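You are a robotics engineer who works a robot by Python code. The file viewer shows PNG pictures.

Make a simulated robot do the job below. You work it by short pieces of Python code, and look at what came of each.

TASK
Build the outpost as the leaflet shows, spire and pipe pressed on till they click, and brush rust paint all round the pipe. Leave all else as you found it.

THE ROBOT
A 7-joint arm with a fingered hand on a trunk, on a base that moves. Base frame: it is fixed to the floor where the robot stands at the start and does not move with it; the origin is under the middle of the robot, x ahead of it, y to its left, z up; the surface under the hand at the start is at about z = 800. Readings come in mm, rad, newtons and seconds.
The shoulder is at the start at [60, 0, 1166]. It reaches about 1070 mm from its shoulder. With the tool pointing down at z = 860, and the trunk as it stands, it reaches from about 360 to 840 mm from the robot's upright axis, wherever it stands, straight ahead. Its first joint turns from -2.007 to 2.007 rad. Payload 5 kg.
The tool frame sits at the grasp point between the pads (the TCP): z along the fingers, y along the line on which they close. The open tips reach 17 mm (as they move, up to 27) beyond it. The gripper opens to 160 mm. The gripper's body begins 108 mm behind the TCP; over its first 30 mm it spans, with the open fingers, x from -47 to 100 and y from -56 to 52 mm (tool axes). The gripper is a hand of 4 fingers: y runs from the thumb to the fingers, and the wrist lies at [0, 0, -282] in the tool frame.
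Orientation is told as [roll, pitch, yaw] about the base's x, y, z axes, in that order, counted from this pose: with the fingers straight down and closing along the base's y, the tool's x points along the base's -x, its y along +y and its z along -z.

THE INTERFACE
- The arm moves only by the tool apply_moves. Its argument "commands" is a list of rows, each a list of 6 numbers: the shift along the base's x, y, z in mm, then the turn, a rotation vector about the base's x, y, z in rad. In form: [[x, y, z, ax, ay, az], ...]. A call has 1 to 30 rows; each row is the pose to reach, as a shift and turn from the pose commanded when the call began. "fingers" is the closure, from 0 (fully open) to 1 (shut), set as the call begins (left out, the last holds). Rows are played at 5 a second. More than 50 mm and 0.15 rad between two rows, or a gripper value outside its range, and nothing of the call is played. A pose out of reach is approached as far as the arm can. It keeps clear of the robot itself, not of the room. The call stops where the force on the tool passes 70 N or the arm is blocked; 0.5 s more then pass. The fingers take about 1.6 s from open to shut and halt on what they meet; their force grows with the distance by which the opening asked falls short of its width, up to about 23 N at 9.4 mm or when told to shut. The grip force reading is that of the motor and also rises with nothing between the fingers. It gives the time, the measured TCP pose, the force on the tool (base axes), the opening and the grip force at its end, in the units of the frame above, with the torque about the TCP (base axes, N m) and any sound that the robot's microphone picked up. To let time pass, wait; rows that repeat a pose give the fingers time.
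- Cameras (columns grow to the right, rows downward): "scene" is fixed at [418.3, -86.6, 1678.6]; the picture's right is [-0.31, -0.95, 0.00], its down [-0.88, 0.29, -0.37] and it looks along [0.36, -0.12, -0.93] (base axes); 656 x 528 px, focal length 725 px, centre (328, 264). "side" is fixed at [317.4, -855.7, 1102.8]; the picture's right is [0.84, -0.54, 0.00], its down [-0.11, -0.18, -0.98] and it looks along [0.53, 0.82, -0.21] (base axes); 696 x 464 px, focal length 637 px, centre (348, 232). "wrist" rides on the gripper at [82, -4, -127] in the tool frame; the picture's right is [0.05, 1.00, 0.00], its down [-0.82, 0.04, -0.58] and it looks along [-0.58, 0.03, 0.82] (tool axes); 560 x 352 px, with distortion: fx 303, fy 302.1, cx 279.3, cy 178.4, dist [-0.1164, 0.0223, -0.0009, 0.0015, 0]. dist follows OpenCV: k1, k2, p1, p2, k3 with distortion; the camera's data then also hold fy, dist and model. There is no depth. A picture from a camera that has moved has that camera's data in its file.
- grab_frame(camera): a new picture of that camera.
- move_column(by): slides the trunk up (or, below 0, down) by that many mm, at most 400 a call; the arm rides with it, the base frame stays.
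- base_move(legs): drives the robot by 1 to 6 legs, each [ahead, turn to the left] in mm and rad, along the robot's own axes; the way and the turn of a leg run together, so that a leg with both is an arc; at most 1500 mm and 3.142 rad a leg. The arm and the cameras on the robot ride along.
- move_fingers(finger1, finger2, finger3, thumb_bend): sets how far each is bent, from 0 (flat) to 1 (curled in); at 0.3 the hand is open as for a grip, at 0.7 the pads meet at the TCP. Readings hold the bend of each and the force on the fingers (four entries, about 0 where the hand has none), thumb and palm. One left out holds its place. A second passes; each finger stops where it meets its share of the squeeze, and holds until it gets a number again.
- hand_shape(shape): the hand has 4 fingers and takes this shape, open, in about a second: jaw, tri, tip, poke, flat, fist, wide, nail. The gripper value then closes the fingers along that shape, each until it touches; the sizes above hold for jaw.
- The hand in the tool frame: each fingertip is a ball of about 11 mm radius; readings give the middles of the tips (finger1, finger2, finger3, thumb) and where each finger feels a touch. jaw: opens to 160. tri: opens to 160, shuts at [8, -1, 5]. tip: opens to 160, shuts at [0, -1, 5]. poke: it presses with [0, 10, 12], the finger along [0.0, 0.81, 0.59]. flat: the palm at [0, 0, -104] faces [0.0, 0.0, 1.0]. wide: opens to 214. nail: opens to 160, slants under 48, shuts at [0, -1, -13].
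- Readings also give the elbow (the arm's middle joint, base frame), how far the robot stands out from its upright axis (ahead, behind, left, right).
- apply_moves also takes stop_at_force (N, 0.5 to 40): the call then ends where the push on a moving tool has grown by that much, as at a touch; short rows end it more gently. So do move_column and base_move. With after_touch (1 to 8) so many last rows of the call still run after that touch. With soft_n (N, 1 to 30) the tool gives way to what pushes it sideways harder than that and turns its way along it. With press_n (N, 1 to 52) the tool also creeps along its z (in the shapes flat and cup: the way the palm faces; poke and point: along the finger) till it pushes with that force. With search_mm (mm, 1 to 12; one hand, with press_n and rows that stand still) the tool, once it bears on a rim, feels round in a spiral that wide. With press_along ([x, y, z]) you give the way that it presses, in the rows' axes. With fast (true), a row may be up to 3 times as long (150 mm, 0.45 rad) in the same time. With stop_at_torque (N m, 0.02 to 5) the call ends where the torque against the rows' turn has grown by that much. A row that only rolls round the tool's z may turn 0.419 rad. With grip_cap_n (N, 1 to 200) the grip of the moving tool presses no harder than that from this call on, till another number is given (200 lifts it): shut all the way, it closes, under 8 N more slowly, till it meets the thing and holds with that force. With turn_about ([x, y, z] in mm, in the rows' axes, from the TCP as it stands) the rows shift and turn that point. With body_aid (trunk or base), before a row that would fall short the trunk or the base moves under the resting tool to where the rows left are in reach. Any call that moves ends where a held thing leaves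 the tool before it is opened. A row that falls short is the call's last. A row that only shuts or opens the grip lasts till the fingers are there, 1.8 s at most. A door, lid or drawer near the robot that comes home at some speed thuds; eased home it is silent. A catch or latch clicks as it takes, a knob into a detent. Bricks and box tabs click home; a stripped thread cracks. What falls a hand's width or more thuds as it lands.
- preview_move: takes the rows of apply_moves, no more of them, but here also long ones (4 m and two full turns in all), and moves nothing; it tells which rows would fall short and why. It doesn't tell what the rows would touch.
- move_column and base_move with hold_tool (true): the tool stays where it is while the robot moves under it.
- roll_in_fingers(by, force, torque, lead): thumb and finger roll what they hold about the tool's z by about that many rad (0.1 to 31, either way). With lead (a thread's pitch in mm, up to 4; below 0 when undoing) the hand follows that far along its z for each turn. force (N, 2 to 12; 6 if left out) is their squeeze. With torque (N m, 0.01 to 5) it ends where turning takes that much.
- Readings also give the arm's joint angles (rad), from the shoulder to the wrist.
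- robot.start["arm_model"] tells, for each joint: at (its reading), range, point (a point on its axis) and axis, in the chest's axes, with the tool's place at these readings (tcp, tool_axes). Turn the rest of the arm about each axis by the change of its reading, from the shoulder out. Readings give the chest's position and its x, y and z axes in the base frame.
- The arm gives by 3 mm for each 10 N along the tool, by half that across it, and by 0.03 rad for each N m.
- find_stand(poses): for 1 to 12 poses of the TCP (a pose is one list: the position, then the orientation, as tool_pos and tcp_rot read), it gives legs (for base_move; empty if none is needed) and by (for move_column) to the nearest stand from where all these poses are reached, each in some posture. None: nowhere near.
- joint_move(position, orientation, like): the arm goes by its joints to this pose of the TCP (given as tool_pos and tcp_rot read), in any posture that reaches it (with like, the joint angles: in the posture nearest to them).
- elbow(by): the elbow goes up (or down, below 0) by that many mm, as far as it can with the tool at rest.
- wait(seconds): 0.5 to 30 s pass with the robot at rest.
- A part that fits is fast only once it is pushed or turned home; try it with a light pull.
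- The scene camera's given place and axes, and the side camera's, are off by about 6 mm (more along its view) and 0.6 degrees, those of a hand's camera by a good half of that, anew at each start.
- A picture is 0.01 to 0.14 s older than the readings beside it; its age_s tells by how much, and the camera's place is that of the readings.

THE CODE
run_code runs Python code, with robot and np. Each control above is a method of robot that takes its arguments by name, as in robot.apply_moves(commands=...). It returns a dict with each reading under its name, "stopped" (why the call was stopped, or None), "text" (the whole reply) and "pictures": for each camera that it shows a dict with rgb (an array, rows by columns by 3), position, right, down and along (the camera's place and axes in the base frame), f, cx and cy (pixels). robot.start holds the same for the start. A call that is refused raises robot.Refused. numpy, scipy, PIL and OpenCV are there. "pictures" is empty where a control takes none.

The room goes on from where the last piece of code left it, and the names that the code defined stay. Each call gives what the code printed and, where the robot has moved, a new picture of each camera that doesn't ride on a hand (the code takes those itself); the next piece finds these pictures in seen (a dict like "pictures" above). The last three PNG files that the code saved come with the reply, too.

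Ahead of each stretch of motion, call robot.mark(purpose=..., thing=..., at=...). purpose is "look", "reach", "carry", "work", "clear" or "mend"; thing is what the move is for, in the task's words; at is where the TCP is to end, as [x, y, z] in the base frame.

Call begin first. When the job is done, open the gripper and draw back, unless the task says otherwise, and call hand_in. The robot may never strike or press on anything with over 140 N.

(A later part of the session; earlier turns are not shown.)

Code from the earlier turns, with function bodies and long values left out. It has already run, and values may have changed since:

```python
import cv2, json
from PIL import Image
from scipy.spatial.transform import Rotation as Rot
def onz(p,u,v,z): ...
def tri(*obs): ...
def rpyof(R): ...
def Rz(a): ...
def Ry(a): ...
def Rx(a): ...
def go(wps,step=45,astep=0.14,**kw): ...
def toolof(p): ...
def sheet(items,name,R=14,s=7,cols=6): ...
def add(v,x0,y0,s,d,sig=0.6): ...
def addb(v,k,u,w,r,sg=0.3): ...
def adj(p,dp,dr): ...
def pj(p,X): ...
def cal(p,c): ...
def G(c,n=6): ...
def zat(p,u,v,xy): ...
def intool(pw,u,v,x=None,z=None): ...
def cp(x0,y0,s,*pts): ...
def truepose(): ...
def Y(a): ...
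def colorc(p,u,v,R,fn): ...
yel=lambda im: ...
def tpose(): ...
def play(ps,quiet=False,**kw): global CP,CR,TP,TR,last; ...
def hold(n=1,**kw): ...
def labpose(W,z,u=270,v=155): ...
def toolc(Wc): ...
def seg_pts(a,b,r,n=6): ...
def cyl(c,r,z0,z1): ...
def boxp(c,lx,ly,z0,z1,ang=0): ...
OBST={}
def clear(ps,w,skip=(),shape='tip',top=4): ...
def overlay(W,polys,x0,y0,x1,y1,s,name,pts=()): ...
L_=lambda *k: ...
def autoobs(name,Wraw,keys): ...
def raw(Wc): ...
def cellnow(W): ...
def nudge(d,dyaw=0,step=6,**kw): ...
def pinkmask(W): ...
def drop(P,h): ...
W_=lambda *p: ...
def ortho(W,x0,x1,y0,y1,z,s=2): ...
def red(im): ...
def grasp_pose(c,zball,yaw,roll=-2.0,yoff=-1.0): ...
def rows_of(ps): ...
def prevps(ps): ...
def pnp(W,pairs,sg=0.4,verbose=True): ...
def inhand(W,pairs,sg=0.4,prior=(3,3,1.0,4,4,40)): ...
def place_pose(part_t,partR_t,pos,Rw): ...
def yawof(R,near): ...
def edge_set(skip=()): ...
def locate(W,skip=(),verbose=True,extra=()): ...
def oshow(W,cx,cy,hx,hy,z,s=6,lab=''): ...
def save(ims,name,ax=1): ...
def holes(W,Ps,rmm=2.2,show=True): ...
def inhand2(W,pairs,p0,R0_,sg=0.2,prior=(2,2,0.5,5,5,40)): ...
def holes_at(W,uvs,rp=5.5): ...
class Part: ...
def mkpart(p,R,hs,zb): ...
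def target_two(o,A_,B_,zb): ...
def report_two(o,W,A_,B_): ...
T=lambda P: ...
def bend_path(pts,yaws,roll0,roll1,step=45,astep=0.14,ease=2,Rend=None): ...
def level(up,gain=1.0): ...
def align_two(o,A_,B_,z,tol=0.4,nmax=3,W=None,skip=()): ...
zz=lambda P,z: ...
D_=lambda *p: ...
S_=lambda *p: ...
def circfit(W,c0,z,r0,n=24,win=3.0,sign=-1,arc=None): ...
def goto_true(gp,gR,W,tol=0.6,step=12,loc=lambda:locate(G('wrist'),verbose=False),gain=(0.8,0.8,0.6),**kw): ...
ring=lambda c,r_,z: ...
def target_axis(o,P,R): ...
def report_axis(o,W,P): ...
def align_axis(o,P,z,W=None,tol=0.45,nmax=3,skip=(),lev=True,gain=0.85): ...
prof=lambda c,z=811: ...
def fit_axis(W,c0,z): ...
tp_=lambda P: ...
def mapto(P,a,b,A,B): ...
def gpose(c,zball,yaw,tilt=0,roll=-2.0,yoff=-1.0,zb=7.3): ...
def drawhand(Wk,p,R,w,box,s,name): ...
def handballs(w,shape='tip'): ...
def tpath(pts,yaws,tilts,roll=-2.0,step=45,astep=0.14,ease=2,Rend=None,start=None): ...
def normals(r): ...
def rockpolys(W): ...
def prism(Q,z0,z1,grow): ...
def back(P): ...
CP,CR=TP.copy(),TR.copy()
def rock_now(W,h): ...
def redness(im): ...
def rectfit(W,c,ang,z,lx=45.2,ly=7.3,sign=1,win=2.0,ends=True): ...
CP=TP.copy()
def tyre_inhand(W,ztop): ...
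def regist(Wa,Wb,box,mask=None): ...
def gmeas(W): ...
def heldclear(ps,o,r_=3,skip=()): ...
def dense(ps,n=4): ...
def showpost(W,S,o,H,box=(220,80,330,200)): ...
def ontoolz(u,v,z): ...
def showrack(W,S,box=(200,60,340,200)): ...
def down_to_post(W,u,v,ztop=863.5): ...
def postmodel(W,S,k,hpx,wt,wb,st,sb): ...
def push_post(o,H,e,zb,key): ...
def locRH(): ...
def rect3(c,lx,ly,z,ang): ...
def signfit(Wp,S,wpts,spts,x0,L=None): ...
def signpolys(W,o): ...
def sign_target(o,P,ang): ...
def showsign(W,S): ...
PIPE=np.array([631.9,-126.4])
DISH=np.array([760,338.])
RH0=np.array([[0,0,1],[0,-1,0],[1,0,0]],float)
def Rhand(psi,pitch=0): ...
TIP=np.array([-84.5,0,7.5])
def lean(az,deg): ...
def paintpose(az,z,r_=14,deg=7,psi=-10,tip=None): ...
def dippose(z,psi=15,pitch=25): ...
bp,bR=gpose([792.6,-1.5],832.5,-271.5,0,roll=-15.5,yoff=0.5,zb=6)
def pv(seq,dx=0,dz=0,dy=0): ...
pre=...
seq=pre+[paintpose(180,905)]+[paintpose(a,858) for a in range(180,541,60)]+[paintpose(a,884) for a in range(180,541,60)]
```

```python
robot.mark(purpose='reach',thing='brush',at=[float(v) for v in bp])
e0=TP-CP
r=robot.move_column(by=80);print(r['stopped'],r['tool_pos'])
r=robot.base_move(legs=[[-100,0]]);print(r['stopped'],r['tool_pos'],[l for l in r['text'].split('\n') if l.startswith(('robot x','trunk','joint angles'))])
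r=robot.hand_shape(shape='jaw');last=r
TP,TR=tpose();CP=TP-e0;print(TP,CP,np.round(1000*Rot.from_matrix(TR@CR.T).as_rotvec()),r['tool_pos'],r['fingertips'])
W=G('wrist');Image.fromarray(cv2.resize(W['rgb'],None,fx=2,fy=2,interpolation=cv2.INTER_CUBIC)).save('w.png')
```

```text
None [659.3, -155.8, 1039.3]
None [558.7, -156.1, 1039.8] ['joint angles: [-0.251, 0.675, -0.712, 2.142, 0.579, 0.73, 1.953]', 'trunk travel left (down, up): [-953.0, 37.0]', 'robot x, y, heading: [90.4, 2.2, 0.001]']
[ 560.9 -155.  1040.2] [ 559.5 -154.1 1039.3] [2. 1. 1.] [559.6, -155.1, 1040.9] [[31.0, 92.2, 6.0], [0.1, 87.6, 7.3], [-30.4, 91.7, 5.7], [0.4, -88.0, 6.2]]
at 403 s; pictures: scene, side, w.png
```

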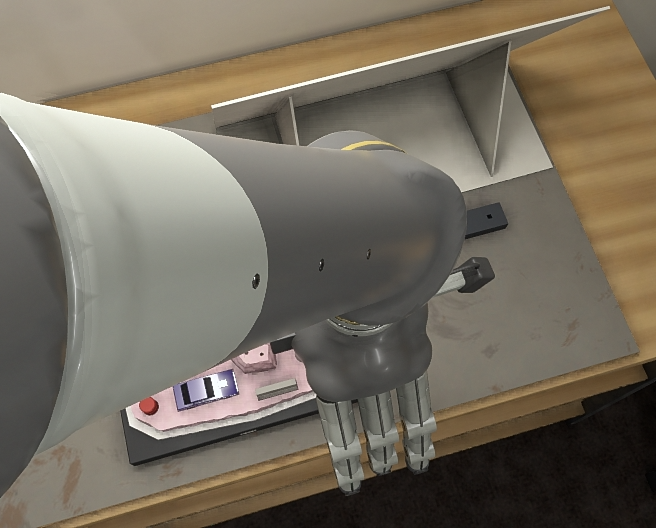

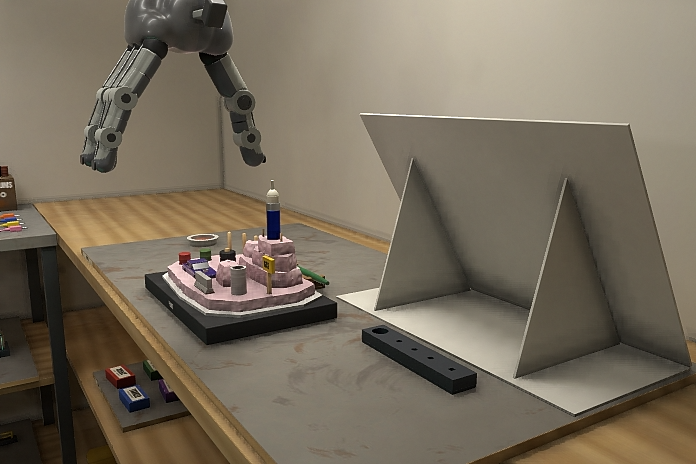

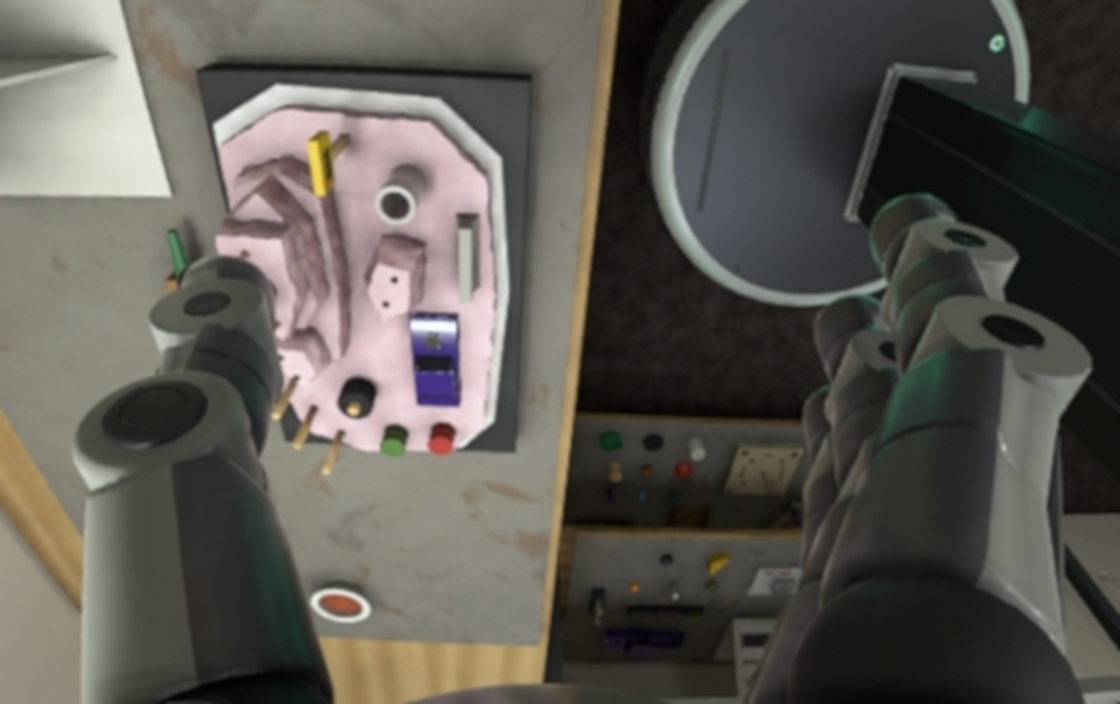

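```python
print(circfit(W,PIPE,886.3,10.3,sign=1,arc=(20,200)),circfit(W,PIPE,886.3,7.3,sign=-1))
def finebox(c,lx,ly,z0,z1,ang,s=2.0):
    P=np.array([[x,y,z] for x in np.linspace(-lx/2,lx/2,int(lx/s)+2) for y in np.linspace(-ly/2,ly/2,int(ly/s)+2) for z in np.linspace(z0,z1,max(2,int((z1-z0)/4)+1))]);return P@Rz(ang).T+[c[0],c[1],0]
OBST['rest']=np.vstack([finebox((794.2,42.3),32,9.5,811,829.3,-1.8),finebox((791.4,-45.3),32,9.5,811,829.3,-1.8),finebox((792.8,-1.5),30,88,813,814.5,-1.8)])
OBST['board']=np.array([[x+0.03*(y+180),y,833.6] for y in np.arange(-180,90,3.) for x in (745.7,742,738)]+[[563+0.03*(y+180),y,833.6] for y in np.arange(-180,90,4.)])
OBST['foamrear']=np.array([[737+0.037*(y+77),y,852.7] for y in np.arange(-120,8,2.)])
BC=np.array([792.8,-1.5,830.0])
for roll in (-12,-15.5,-18):
    R=Y(-271.7)@Rx(roll);p=BC-R@np.array([0,0.5,7.5]);print(roll,p);clear([(p,R)],11,skip=('brush',),shape='jaw',top=6);clear([(p,R)],25,skip=('brush',),shape='jaw',top=6)
bR=Y(-271.7)@Rx(-15.5);bp=BC-bR@np.array([0,0.5,7.5]);hp=bp+[4,0,45]
ps=tpath([(640,-80,1040),(735,0,1020),(790,15,950),hp],[-271]*5,[0]*5,roll=-2.5,Rend=bR,step=42)
clear(dense(ps),25,shape='jaw');clear(dense(ps)[:25],160,shape='jaw');print(len(ps));prevps(ps+[(bp,bR)])
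```

```text
(array([ 633.1, -125. ,  886.3]), 10.09, 0.07, 24) (array([ 633. , -125.3,  886.3]), 6.98, 0.04, 24)
-12 [794.8  -1.6 837.2]
clearance [('rest', -1.4), ('board', 11.2), ('foam', 12.1), ('foamrear', 13.0), ('p3', 17.9), ('slab1', 21.0)]
clearance [('rest', 0.9), ('foam', 5.7), ('board', 6.2), ('foamrear', 6.5), ('p3', 15.6), ('slab1', 16.8)]
-15.5 [795.3  -1.6 837.1]
clearance [('rest', -0.9), ('board', 12.6), ('foam', 14.0), ('foamrear', 14.8), ('p3', 22.5), ('slab1', 24.7)]
clearance [('rest', 1.5), ('board', 7.5), ('foam', 8.0), ('foamrear', 8.8), ('slab1', 19.8), ('p3', 20.3)]
-18 [795.6  -1.6 837. ]
clearance [('rest', -0.5), ('board', 13.6), ('foam', 15.4), ('foamrear', 16.3), ('p3', 25.8), ('slab1', 26.9)]
clearance [('rest', 2.0), ('board', 8.5), ('foam', 9.7), ('foamrear', 10.5), ('slab1', 22.1), ('p3', 23.2)]
clearance [('stand', 6.4), ('p3', 30.3), ('foam', 33.6), ('brush', 34.0)]
clearance [('tower', 28.7), ('stand', 72.1), ('skR', 96.8), ('skL', 100.0)]
12
every row is in reach
at 403 s; pictures: scene, side
```

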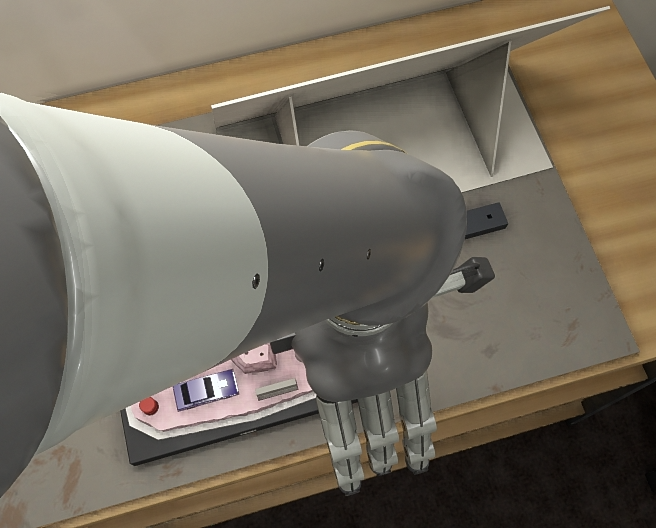

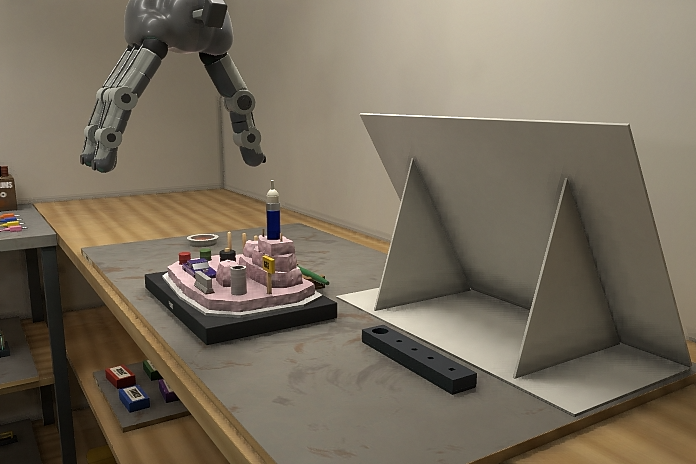

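```python
hp=bp+[2,0,36]
for p in (bp,hp,hp+[0,20,30],hp+[-5,40,70]): clear([(p,bR)],25,shape='jaw',skip=('brush','rest','board','foam','foamrear'),top=3)
ps=tpath([(640,-60,1040),(730,30,1015),(788,48,940),hp+[0,12,16],hp],[-271]*6,[0]*6,roll=-2.5,Rend=bR,step=42)
clear(dense(ps),25,shape='jaw');clear(dense(ps)[:25],160,shape='jaw');print(len(ps));prevps(ps+[(bp,bR)])
```

```text
clearance [('slab1', 19.8), ('p3', 20.3), ('rockS', 24.6)]
clearance [('stand', 19.0), ('p3', 26.4), ('slab1', 30.2)]
clearance [('stand', 17.5), ('p3', 38.2), ('slab1', 44.5)]
clearance [('stand', 28.0), ('p3', 55.4), ('p2', 61.8)]
clearance [('stand', 17.9), ('brush', 26.0), ('p3', 26.3), ('foam', 26.6)]
clearance [('tower', 27.7), ('stand', 89.6), ('skR', 97.6), ('skL', 97.8)]
13
every row is in reach
at 403 s; pictures: scene, side
```

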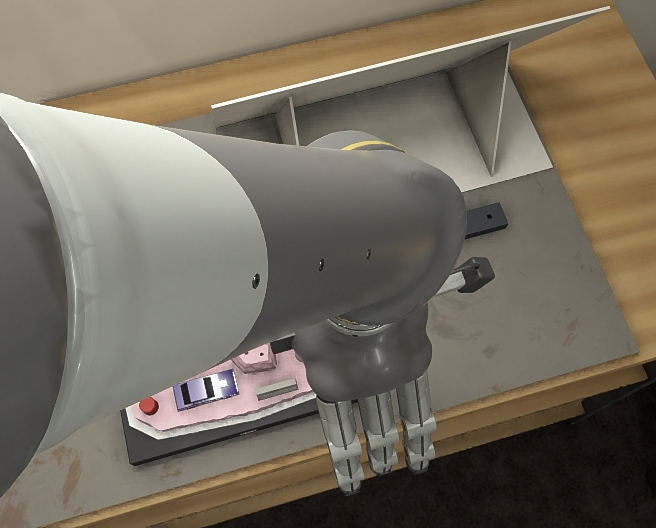

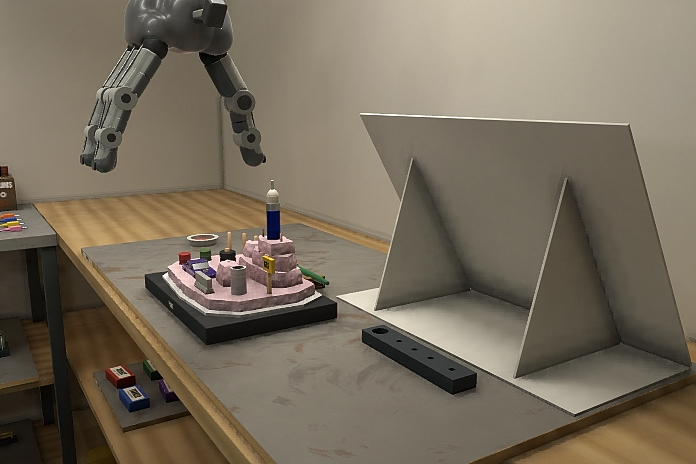

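```python
r=play(ps,fingers=0.85);print(r['fingertips'],[l for l in r['text'].split('\n') if l.startswith(('elbow','trunk','joint angles'))])
W=G('wrist');S=G('side')
BT=np.array([795.2,82.9,830.3]);BE=np.array([790.6,-85.8,829.5])
restp=[rect3((794.2,42.3),32,9.5,829.3,-1.8),rect3((791.4,-45.3),32,9.5,829.3,-1.8),np.array([BT,BE])]
overlay(W,restp,170,0,390,260,4,'w.png');overlay(S,restp,250,190,380,310,6,'s.png')
```

```text
t 405.6 true [798.3  -4.4 874.7] err [ 1.  -2.8  1.6] [1. 3. 1.] F [0.0, 0.2, 0.2] w 24.6 grip 0.0 ff [0.1, 0.0, 0.0, 0.0, 0.0, 0.0] 
[[30.6, 20.8, 5.0], [-0.4, 22.1, 6.5], [-30.2, 20.6, 5.5], [0.0, -24.3, 4.6]] ['joint angles: [-0.241, 1.517, -0.644, 0.805, 0.279, 1.508, 2.464]', 'elbow: [533.4, 68.7, 1332.0]', 'trunk travel left (down, up): [-953.0, 37.0]']
at 406 s; pictures: scene, side, w.png, s.png
```

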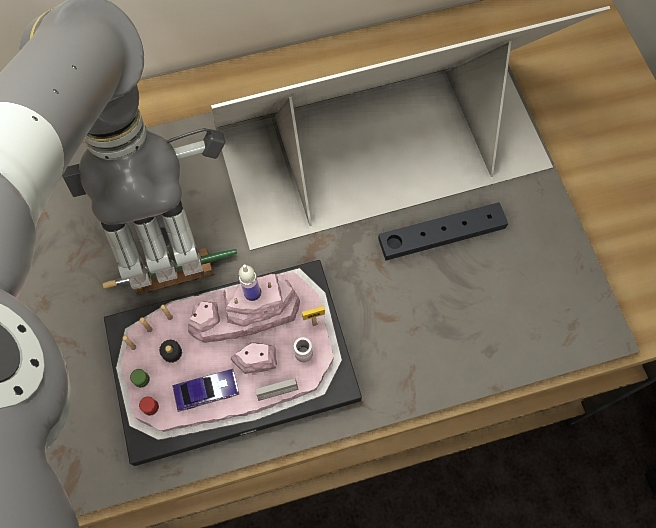

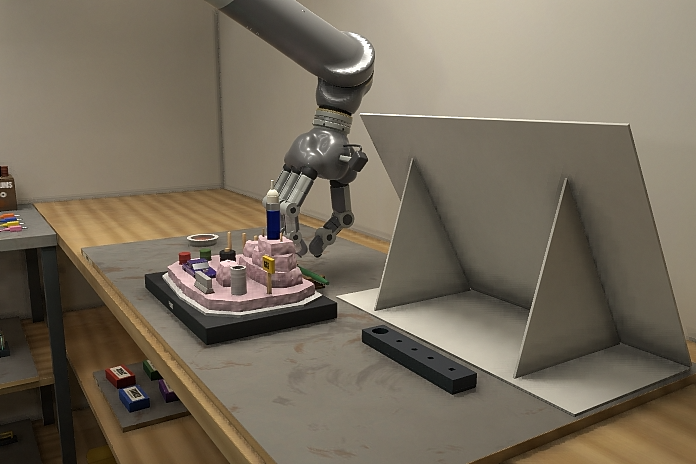

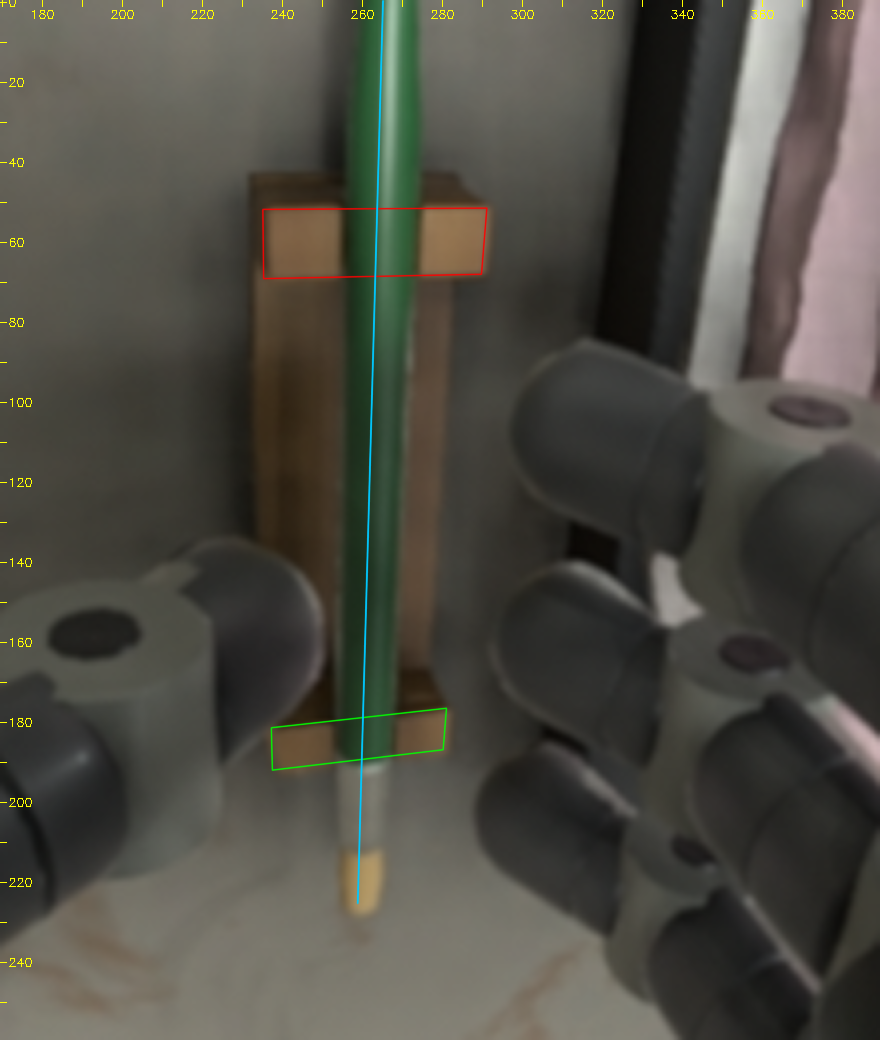

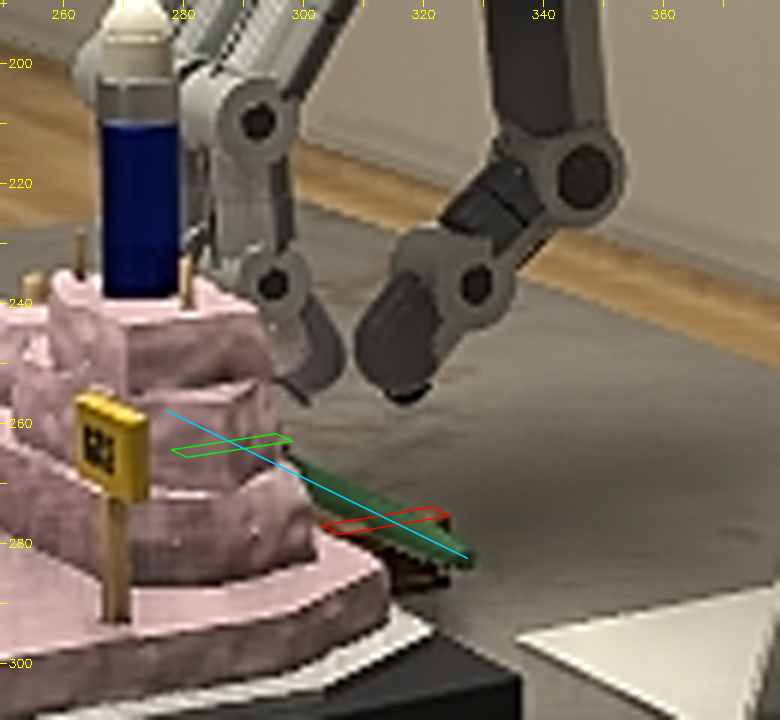

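```python
RESTC=[(restp[1][i],uv) for i,uv in ((1,(235.4,51.5)),(2,(291.7,50.8)),(3,(290.5,68.0)),(0,(235.6,68.9)))]+[(restp[0][i],uv) for i,uv in ((1,(237.3,181.3)),(2,(281.5,177)),(0,(237.5,192.2)),(3,(281,187)))]
Wp=pnp(W,RESTC);Wb0=Wp
b1=onz(Wp,265.3,59,830);b2=onz(Wp,260.6,184,830);bt=onz(Wp,259.6,226.3,830);print(b1,b2,bt,np.degrees(np.arctan2(b2[1]-b1[1],b2[0]-b1[0])))
BC=b1+(b2-b1)*(-1.5-b1[1])/(b2[1]-b1[1]);bp=BC-bR@np.array([0,0.5,7.5]);p,R=toolc(Wp);print(BC,bp,p)
r=go([(CP+(bp+[0,0,9]-p)*[1,0.8,1],CR)],step=11)
W=G('wrist');S=G('side');print(toolc(W)[0]-bp)
overlay(W,restp,190,20,370,290,4,'w.png');overlay(S,restp,270,220,360,310,8,'s.png')
```

```text
pnp [ 0.1  0.3 -0.7] [[0.1, -0.0], [-0.0, 0.4], [-0.2, -0.2], [0.0, -0.0], [0.2, 0.2], [-0.1, -0.3], [0.3, -0.0], [-0.4, 0.1]]
[790.8 -45.9 830. ] [793.7  41.5 830. ] [794.8  84.1 830. ] 88.09126510984531
[792.2  -1.5 830. ] [794.7  -1.6 837.1] [798.4  -4.1 874.1]
t 406.7 true [795.1  -1.4 846.1] err [ 1.5 -1.9  1. ] [1. 3. 0.] F [0.0, 0.4, 0.0] w 23.5 grip 0.0 ff [0.0, 0.1, 0.0, 0.1, 0.1, 0.0] 
[0.4 0.1 9. ]
at 407 s; pictures: scene, side, w.png, s.png
```

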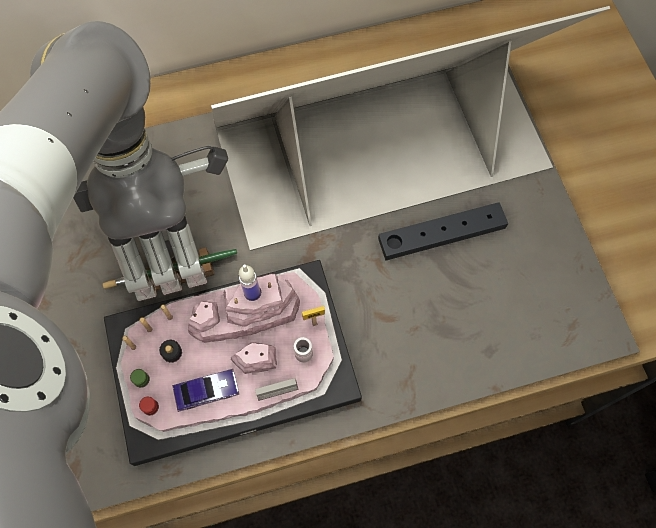

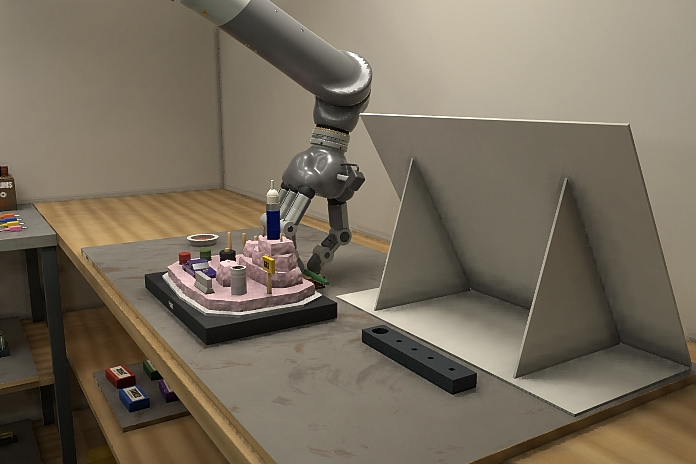

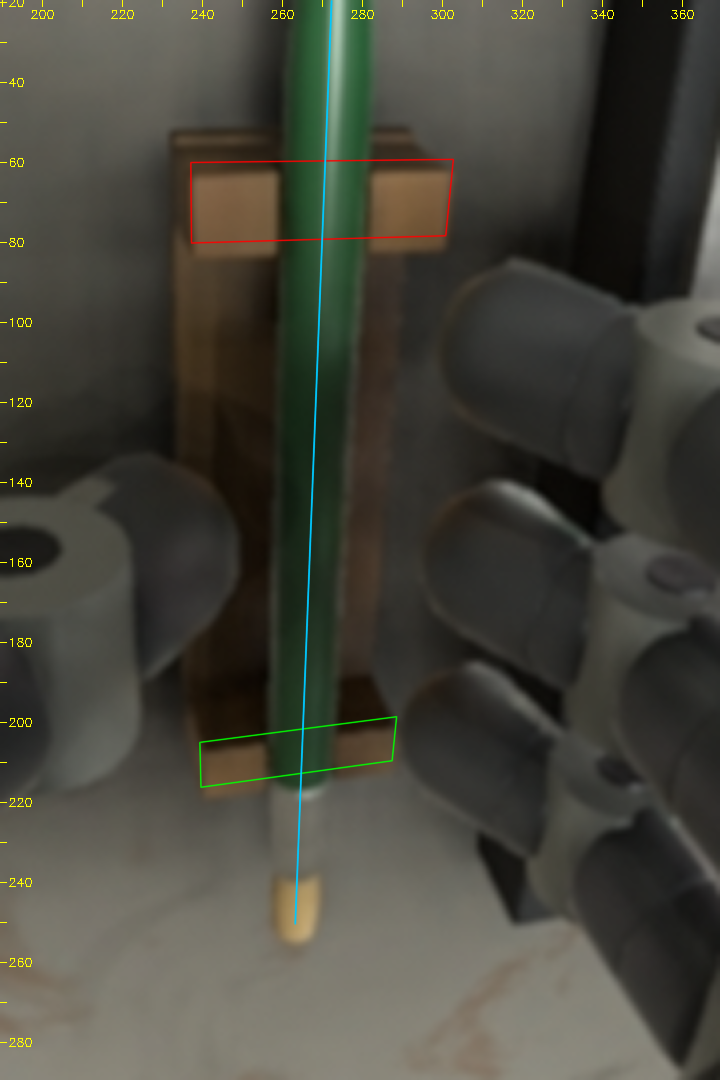

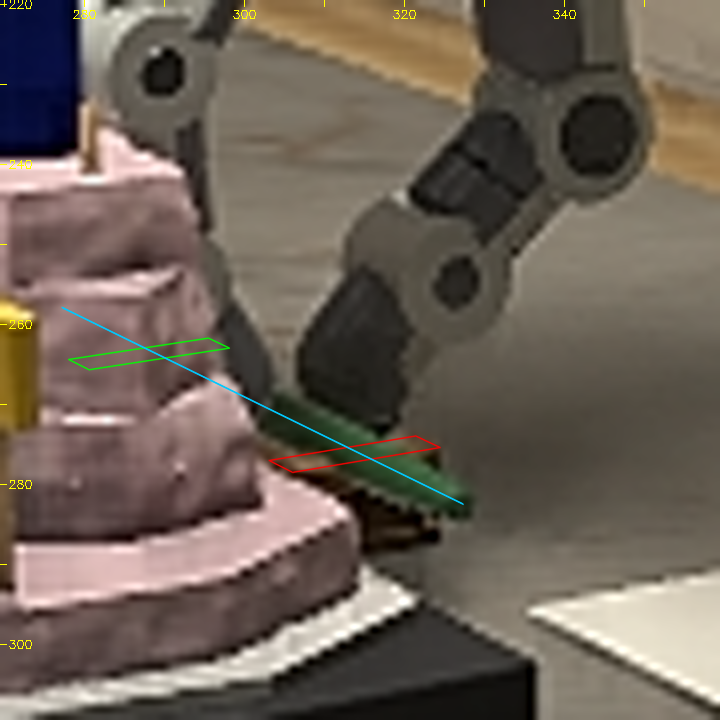

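```python
def restpnp(W,rear,front): return pnp(W,[(restp[1][i],uv) for i,uv in zip((1,2,3,0),rear) if uv]+[(restp[0][i],uv) for i,uv in zip((1,2,3,0),front) if uv])
Wp=restpnp(W,[(237.3,62.3),(302.3,61.7),(301,81.7),(237.5,83.2)],[(239.5,207),(288,201),(287,213),(240,218.5)])
p,R=toolc(Wp);print(p-bp)
r=go([(CP+(bp-p)*[0.8,0.8,1],CR)],step=3,stop_at_force=3)
W=G('wrist');S=G('side');print(toolc(W)[0]-bp)
overlay(W,restp,190,20,370,290,4,'w.png');overlay(S,restp,270,220,360,310,8,'s.png')
```

```text
pnp [-0.1 -1.1 -0.8] [[-0.2, 0.7], [0.5, 0.4], [-0.1, -0.6], [-0.2, -0.2], [-0.1, 0.3], [0.5, -0.2], [0.4, -1.2], [-0.4, -0.1]]
[ 0.2 -1.   8.2]
t 407.7 true [794.1  -1.5 837.8] err [ 0.6 -2.8  0.8] [1. 3. 1.] F [0.2, 0.2, 1.5] w 23.4 grip 0.0 ff [0.0, 0.1, 0.0, 0.1, 1.5, 0.0] 
   >> touch: [-, -, -, [2.1, -27.0, 19.0]]
[-0.7  0.1  0.7]
at 408 s; pictures: scene, side, w.png, s.png
```

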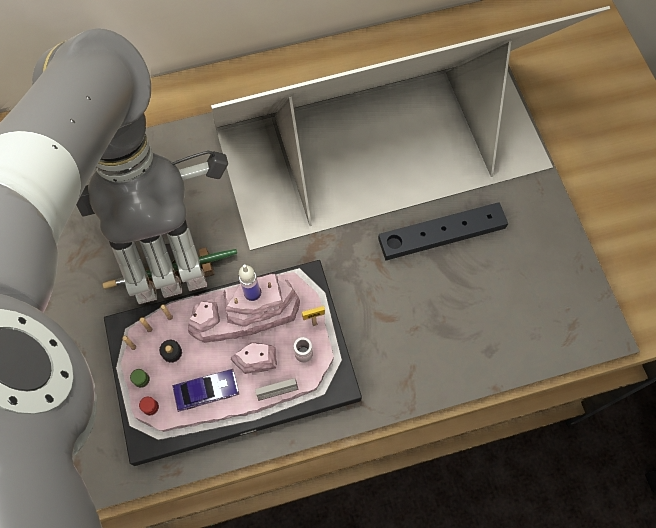

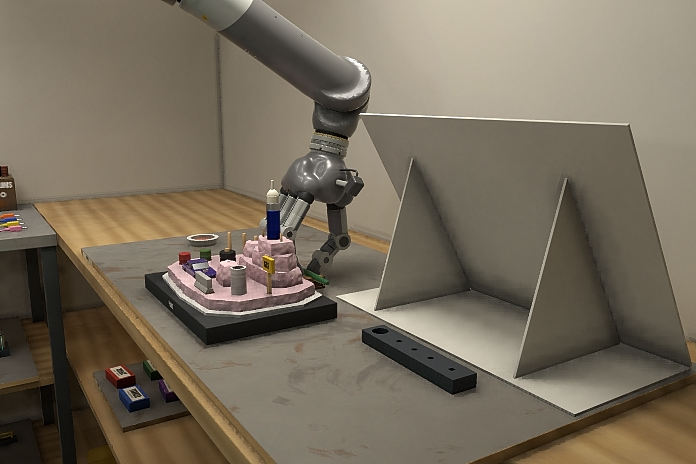

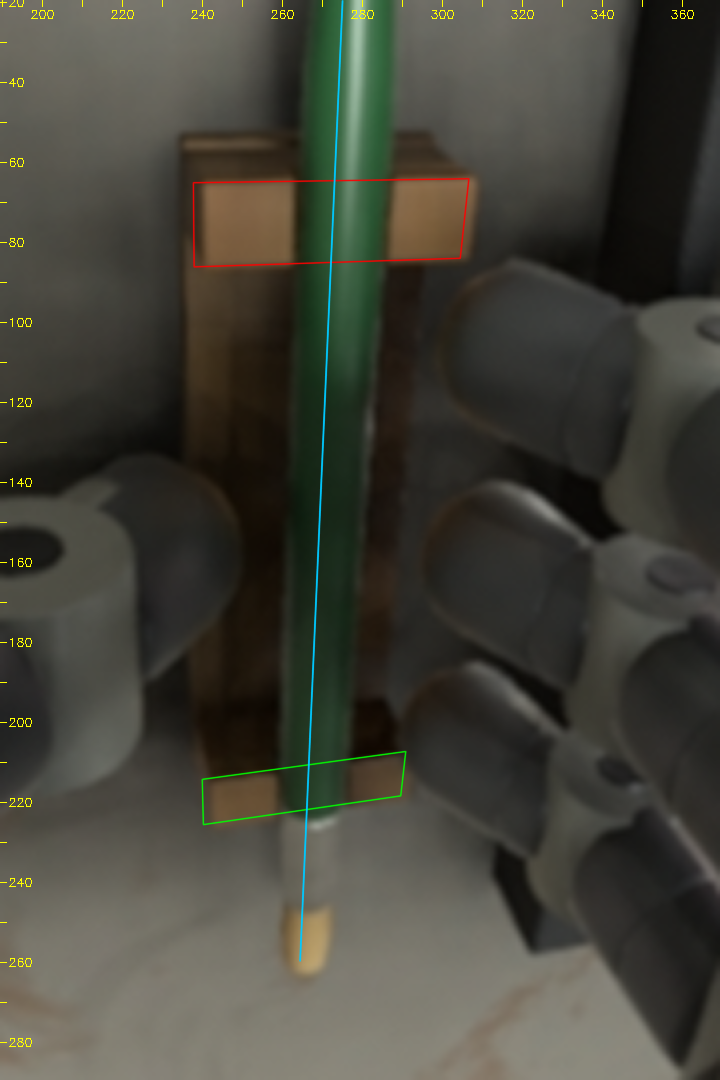

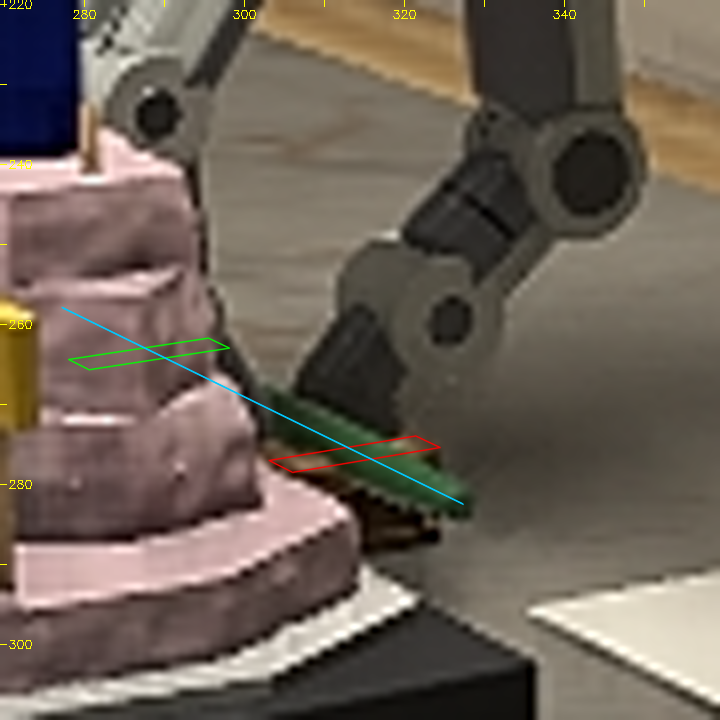

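```python
r=nudge([0,0,1.0],quiet=True)
r=hold(1,fingers=1.0,grip_cap_n=20);normals(r);print(r['fingertips'])
W=G('wrist');S=G('side');print(toolc(W)[0]-bp)
overlay(W,restp,190,20,370,290,4,'w.png');overlay(S,restp,270,220,360,310,8,'s.png')
```

```text
t 409.4 true [793.1   0.4 839.1] err [-0.3 -0.9  1.1] [-1.  0.  4.] F [0.0, -0.7, 1.5] w 7.0 grip 20.0 ff [3.3, 3.3, 4.0, 0.0, 9.0, 0.0] 
   >> mean force: [-0.11, -0.05, 0.52]
   >> touch: [[32.7, 5.9, 7.8], [0.2, 3.9, 7.4], [-34.3, 6.7, 8.2], [-3.0, -16.2, 16.7]]
n [ 0.8 -0.5 -0.4] len 7.3 az -29 el -24
n [ 0.9 -0.1 -0.4] len 9.1 az -3 el -26
n [ 0.7  0.6 -0.4] len 6.9 az 39 el -21
n [-0.3  0.2 -0.9] len 13.3 az 139 el -67
[[29.6, 12.4, 6.5], [0.0, 12.8, 5.7], [-30.1, 12.1, 7.1], [0.3, -16.7, 3.8]]
[-1.6  2.   2. ]
at 409 s; pictures: scene, side, w.png, s.png
```

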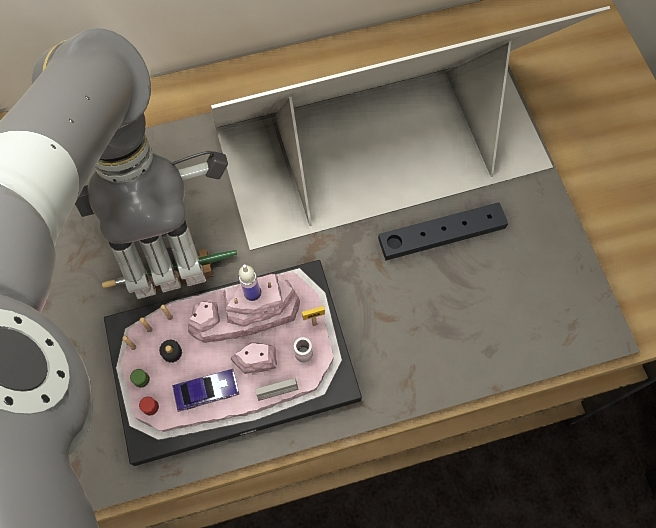

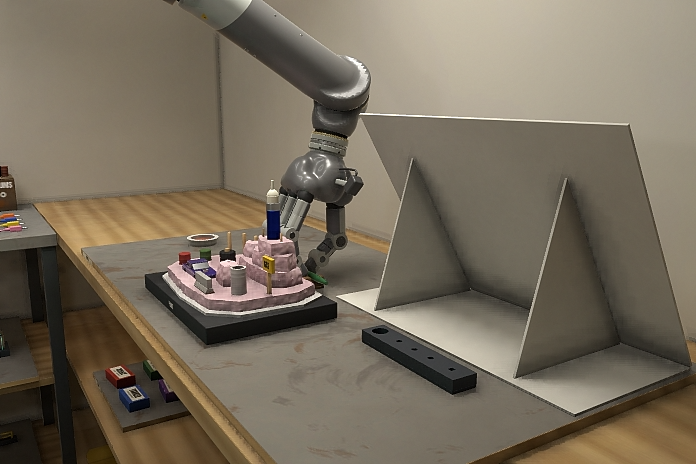

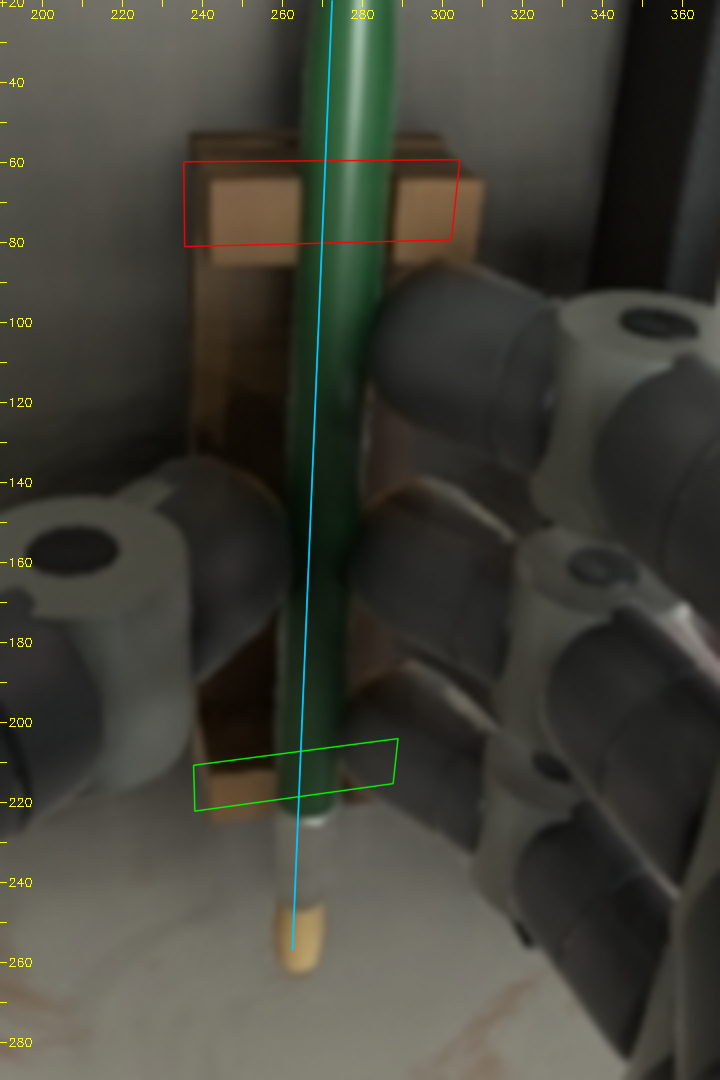

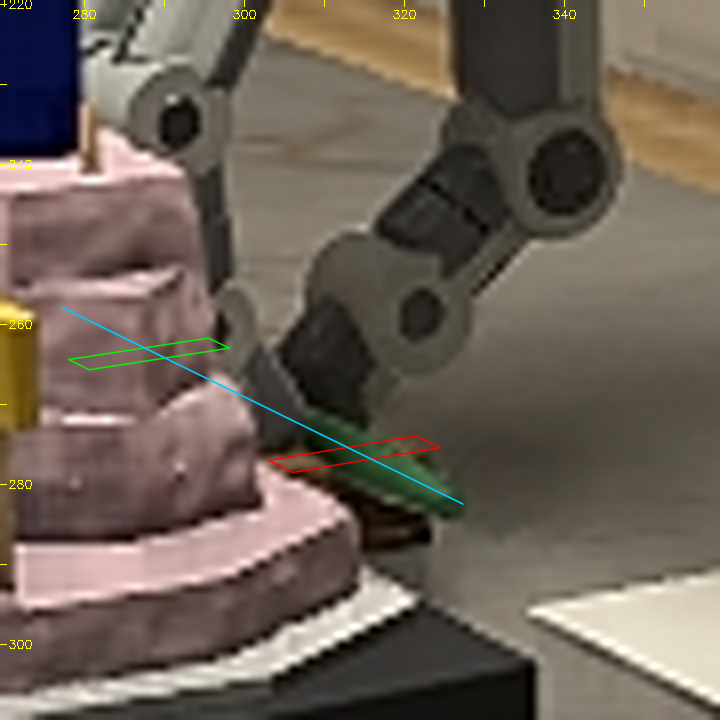

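```python
robot.mark(purpose='carry',thing='brush',at=[float(v) for v in dippose(815)[0]])
piv=CP+CR@np.array([0,12.5,6.5])
def peel(a,dz): D=Rot.from_rotvec(np.radians(a)*(CR@[1,0,0])).as_matrix();return (piv+D@(CP-piv)+[0,0,dz],D@CR)
print((peel(8,0)[1]@[0,0,-1]).round(3),(CR@[0,0,-1]).round(3))
assert (peel(8,0)[1]@[0,0,-1])[0]<(CR@[0,0,-1])[0]
r=play([peel(2.5,0),peel(5.5,0.3),peel(8,1.2),peel(9,3.5)]);normals(r);print(r['fingertips'])
W=G('wrist');S=G('side')
overlay(W,restp,190,20,370,290,4,'w.png');overlay(S,restp,270,220,360,310,8,'s.png')
```

```text
[ 0.1 -0.   1. ] [ 0.3 -0.   1. ]
t 410.7 true [792.6  -2.6 843.9] err [-0.2 -3.8  0.3] [-1.  2. -1.] F [0.3, 1.1, 0.2] w 5.9 grip 19.7 ff [5.9, 5.5, 5.9, 0.0, 17.2, 0.1] 
   >> touch: [[29.3, 4.1, 7.1], [-0.1, 3.2, 7.1], [-30.5, 3.6, 7.0], [0.2, -4.6, 6.1]]
n [ 1.   0.  -0.2] len 8.3 az 0 el -11
n [ 1.  -0.  -0.3] len 9.7 az -1 el -15
n [ 1.   0.  -0.1] len 8.5 az 1 el -6
n [-1.   0.1 -0.1] len 10.6 az 175 el -8
[[29.6, 12.4, 6.5], [0.0, 12.8, 5.7], [-30.1, 12.1, 7.1], [0.8, -14.9, 3.5]]
at 411 s; pictures: scene, side, w.png, s.png
```

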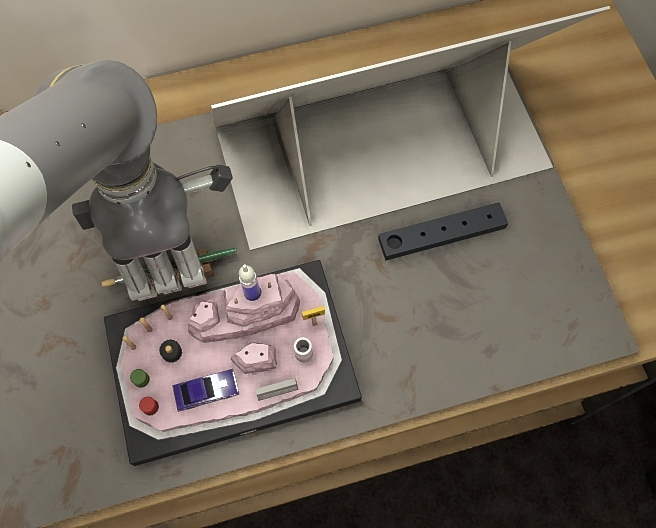

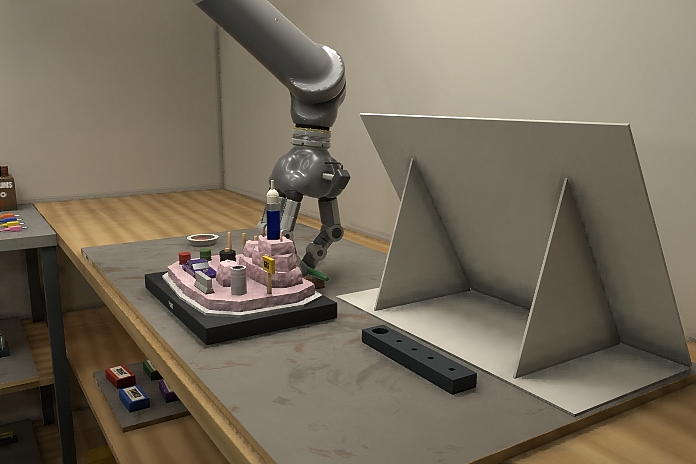

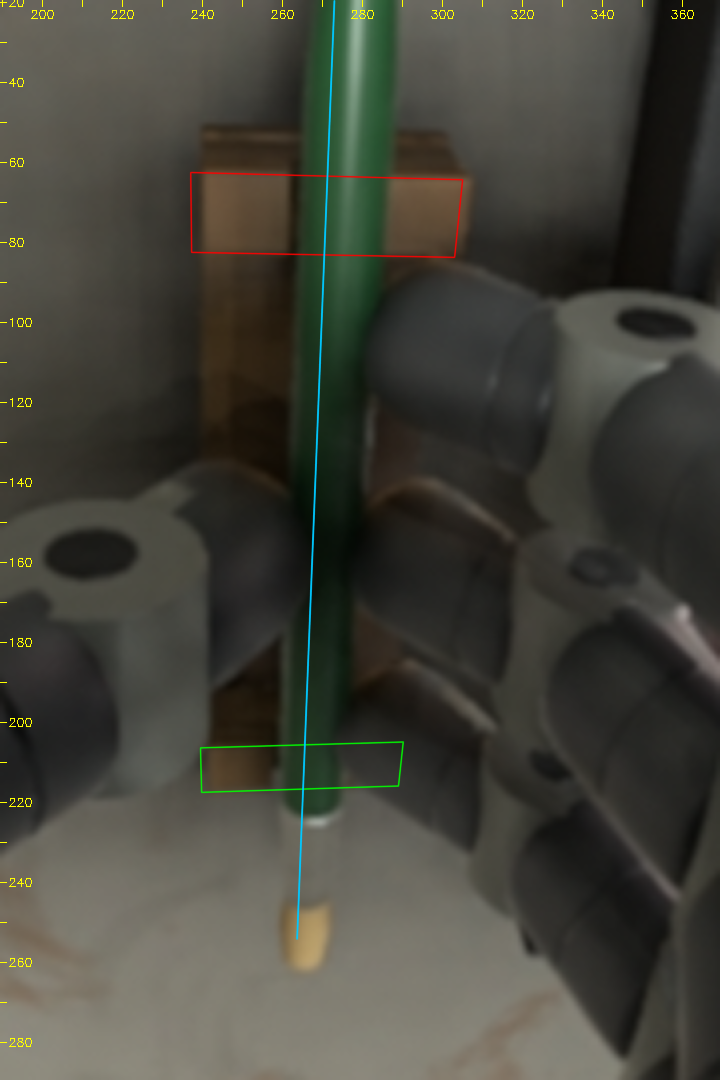

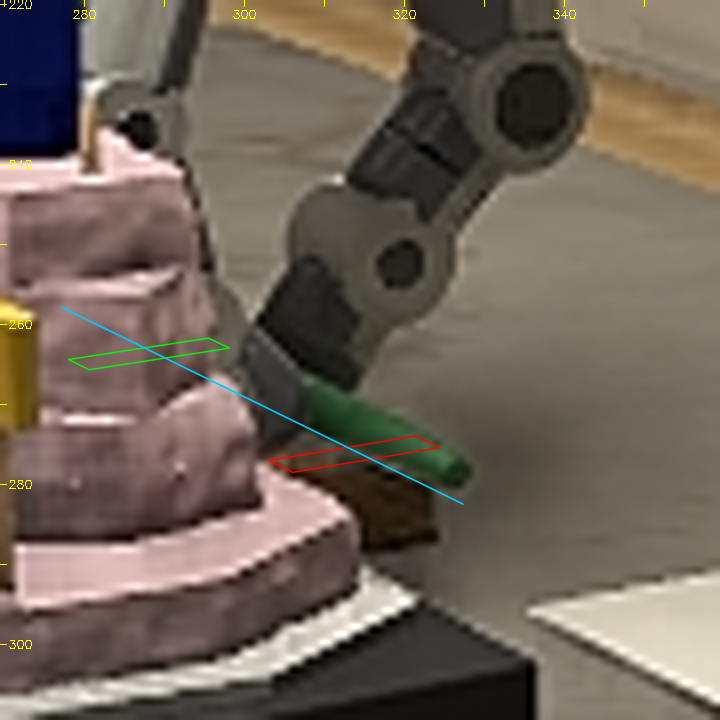

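```python
from scipy.spatial.transform import Slerp
from scipy.interpolate import PchipInterpolator
be,e=tri((S,326.7,278.3),(G('scene'),235.5,250.3));p,R=toolc(W);print('end in tool',R.T@(be-p),e)
br=Part();br.bot=ontoolz(265.6,260.3,7.5);m=ontoolz(276.2,60,7.5);d=(m-br.bot)/np.linalg.norm(m-br.bot);br.top=br.bot+170*d;print(br.bot,br.top,d)
TIP=br.bot.copy();OBST.pop('brush',None)
def opath(pts,Rs,step=42,astep=0.13,ease=2,start=None):
    p0,r0=(CP,CR) if start is None else start
    P=np.array([p0]+[np.array(p,float) for p in pts]);RR=Rot.from_matrix([r0]+list(Rs))
    dd=np.maximum(np.linalg.norm(np.diff(P,axis=0),axis=1)/step,(RR[1:]*RR[:-1].inv()).magnitude()/astep);d=np.r_[0,np.cumsum(dd)]
    f=PchipInterpolator(d,P);rv=PchipInterpolator(d,(RR*RR[0].inv()).as_rotvec());t=np.linspace(0,d[-1],1200);Qp=f(t);Qr=Rot.from_rotvec(rv(t))
    c=np.r_[0,np.cumsum(np.maximum(np.linalg.norm(np.diff(Qp,axis=0),axis=1)/step,(Qr[1:]*Qr[:-1].inv()).magnitude()/astep))]
    ramp=[(i+1)/(ease+1) for i in range(ease)];m=max(0,int(np.ceil(c[-1]-2*sum(ramp))));v=np.array(ramp+[1]*m+ramp[::-1]);v*=c[-1]/v.sum()
    return [(f(a),Rot.from_rotvec(rv(a)).as_matrix()@r0) for a in np.interp(np.cumsum(v),c,t)]
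def mixR(A,B,t): return Slerp([0,1],Rot.from_matrix([A,B]))(t).as_matrix()
def dippose(z,psi=12,pitch=15,c=None):
    R=Rhand(psi,pitch);return np.array([*(DISH if c is None else c),z])-R@TIP,R
hp,hR=dippose(850)
ps=opath([CP+[0,6,40],(792,70,945),(790,200,985),hp+[2,-22,28],hp],[CR,mixR(CR,hR,0.12),mixR(CR,hR,0.55),mixR(CR,hR,0.93),hR])
print(len(ps),hp);clear(dense(ps)[3:],7,shape='jaw');heldclear(dense(ps)[3:],br,5);prevps(ps+[dippose(815)])
print([np.round(p+R@TIP).tolist() for p,R in ps[::2]])
```

```text
end in tool [82.9  0.1  8.3] [0.7 0.7]
[-84.9   0.1   7.5] [85.1  0.4  7.5] [1. 0. 0.]
21 [774.4 341.1 934. ]
clearance [('p3', 23.0), ('foam', 27.9), ('foamrear', 28.7), ('rest', 28.8)]
held [('rest', 32.6), ('dish', 35.5), ('board', 47.3), ('foam', 47.5)]
every row is in reach
[[794.0, 87.0, 849.0], [790.0, 114.0, 906.0], [776.0, 162.0, 930.0], [765.0, 194.0, 936.0], [757.0, 217.0, 937.0], [752.0, 237.0, 932.0], [750.0, 258.0, 922.0], [749.0, 280.0, 909.0], [750.0, 303.0, 894.0], [756.0, 326.0, 876.0], [760.0, 338.0, 850.0]]
at 411 s; pictures: scene, side
```

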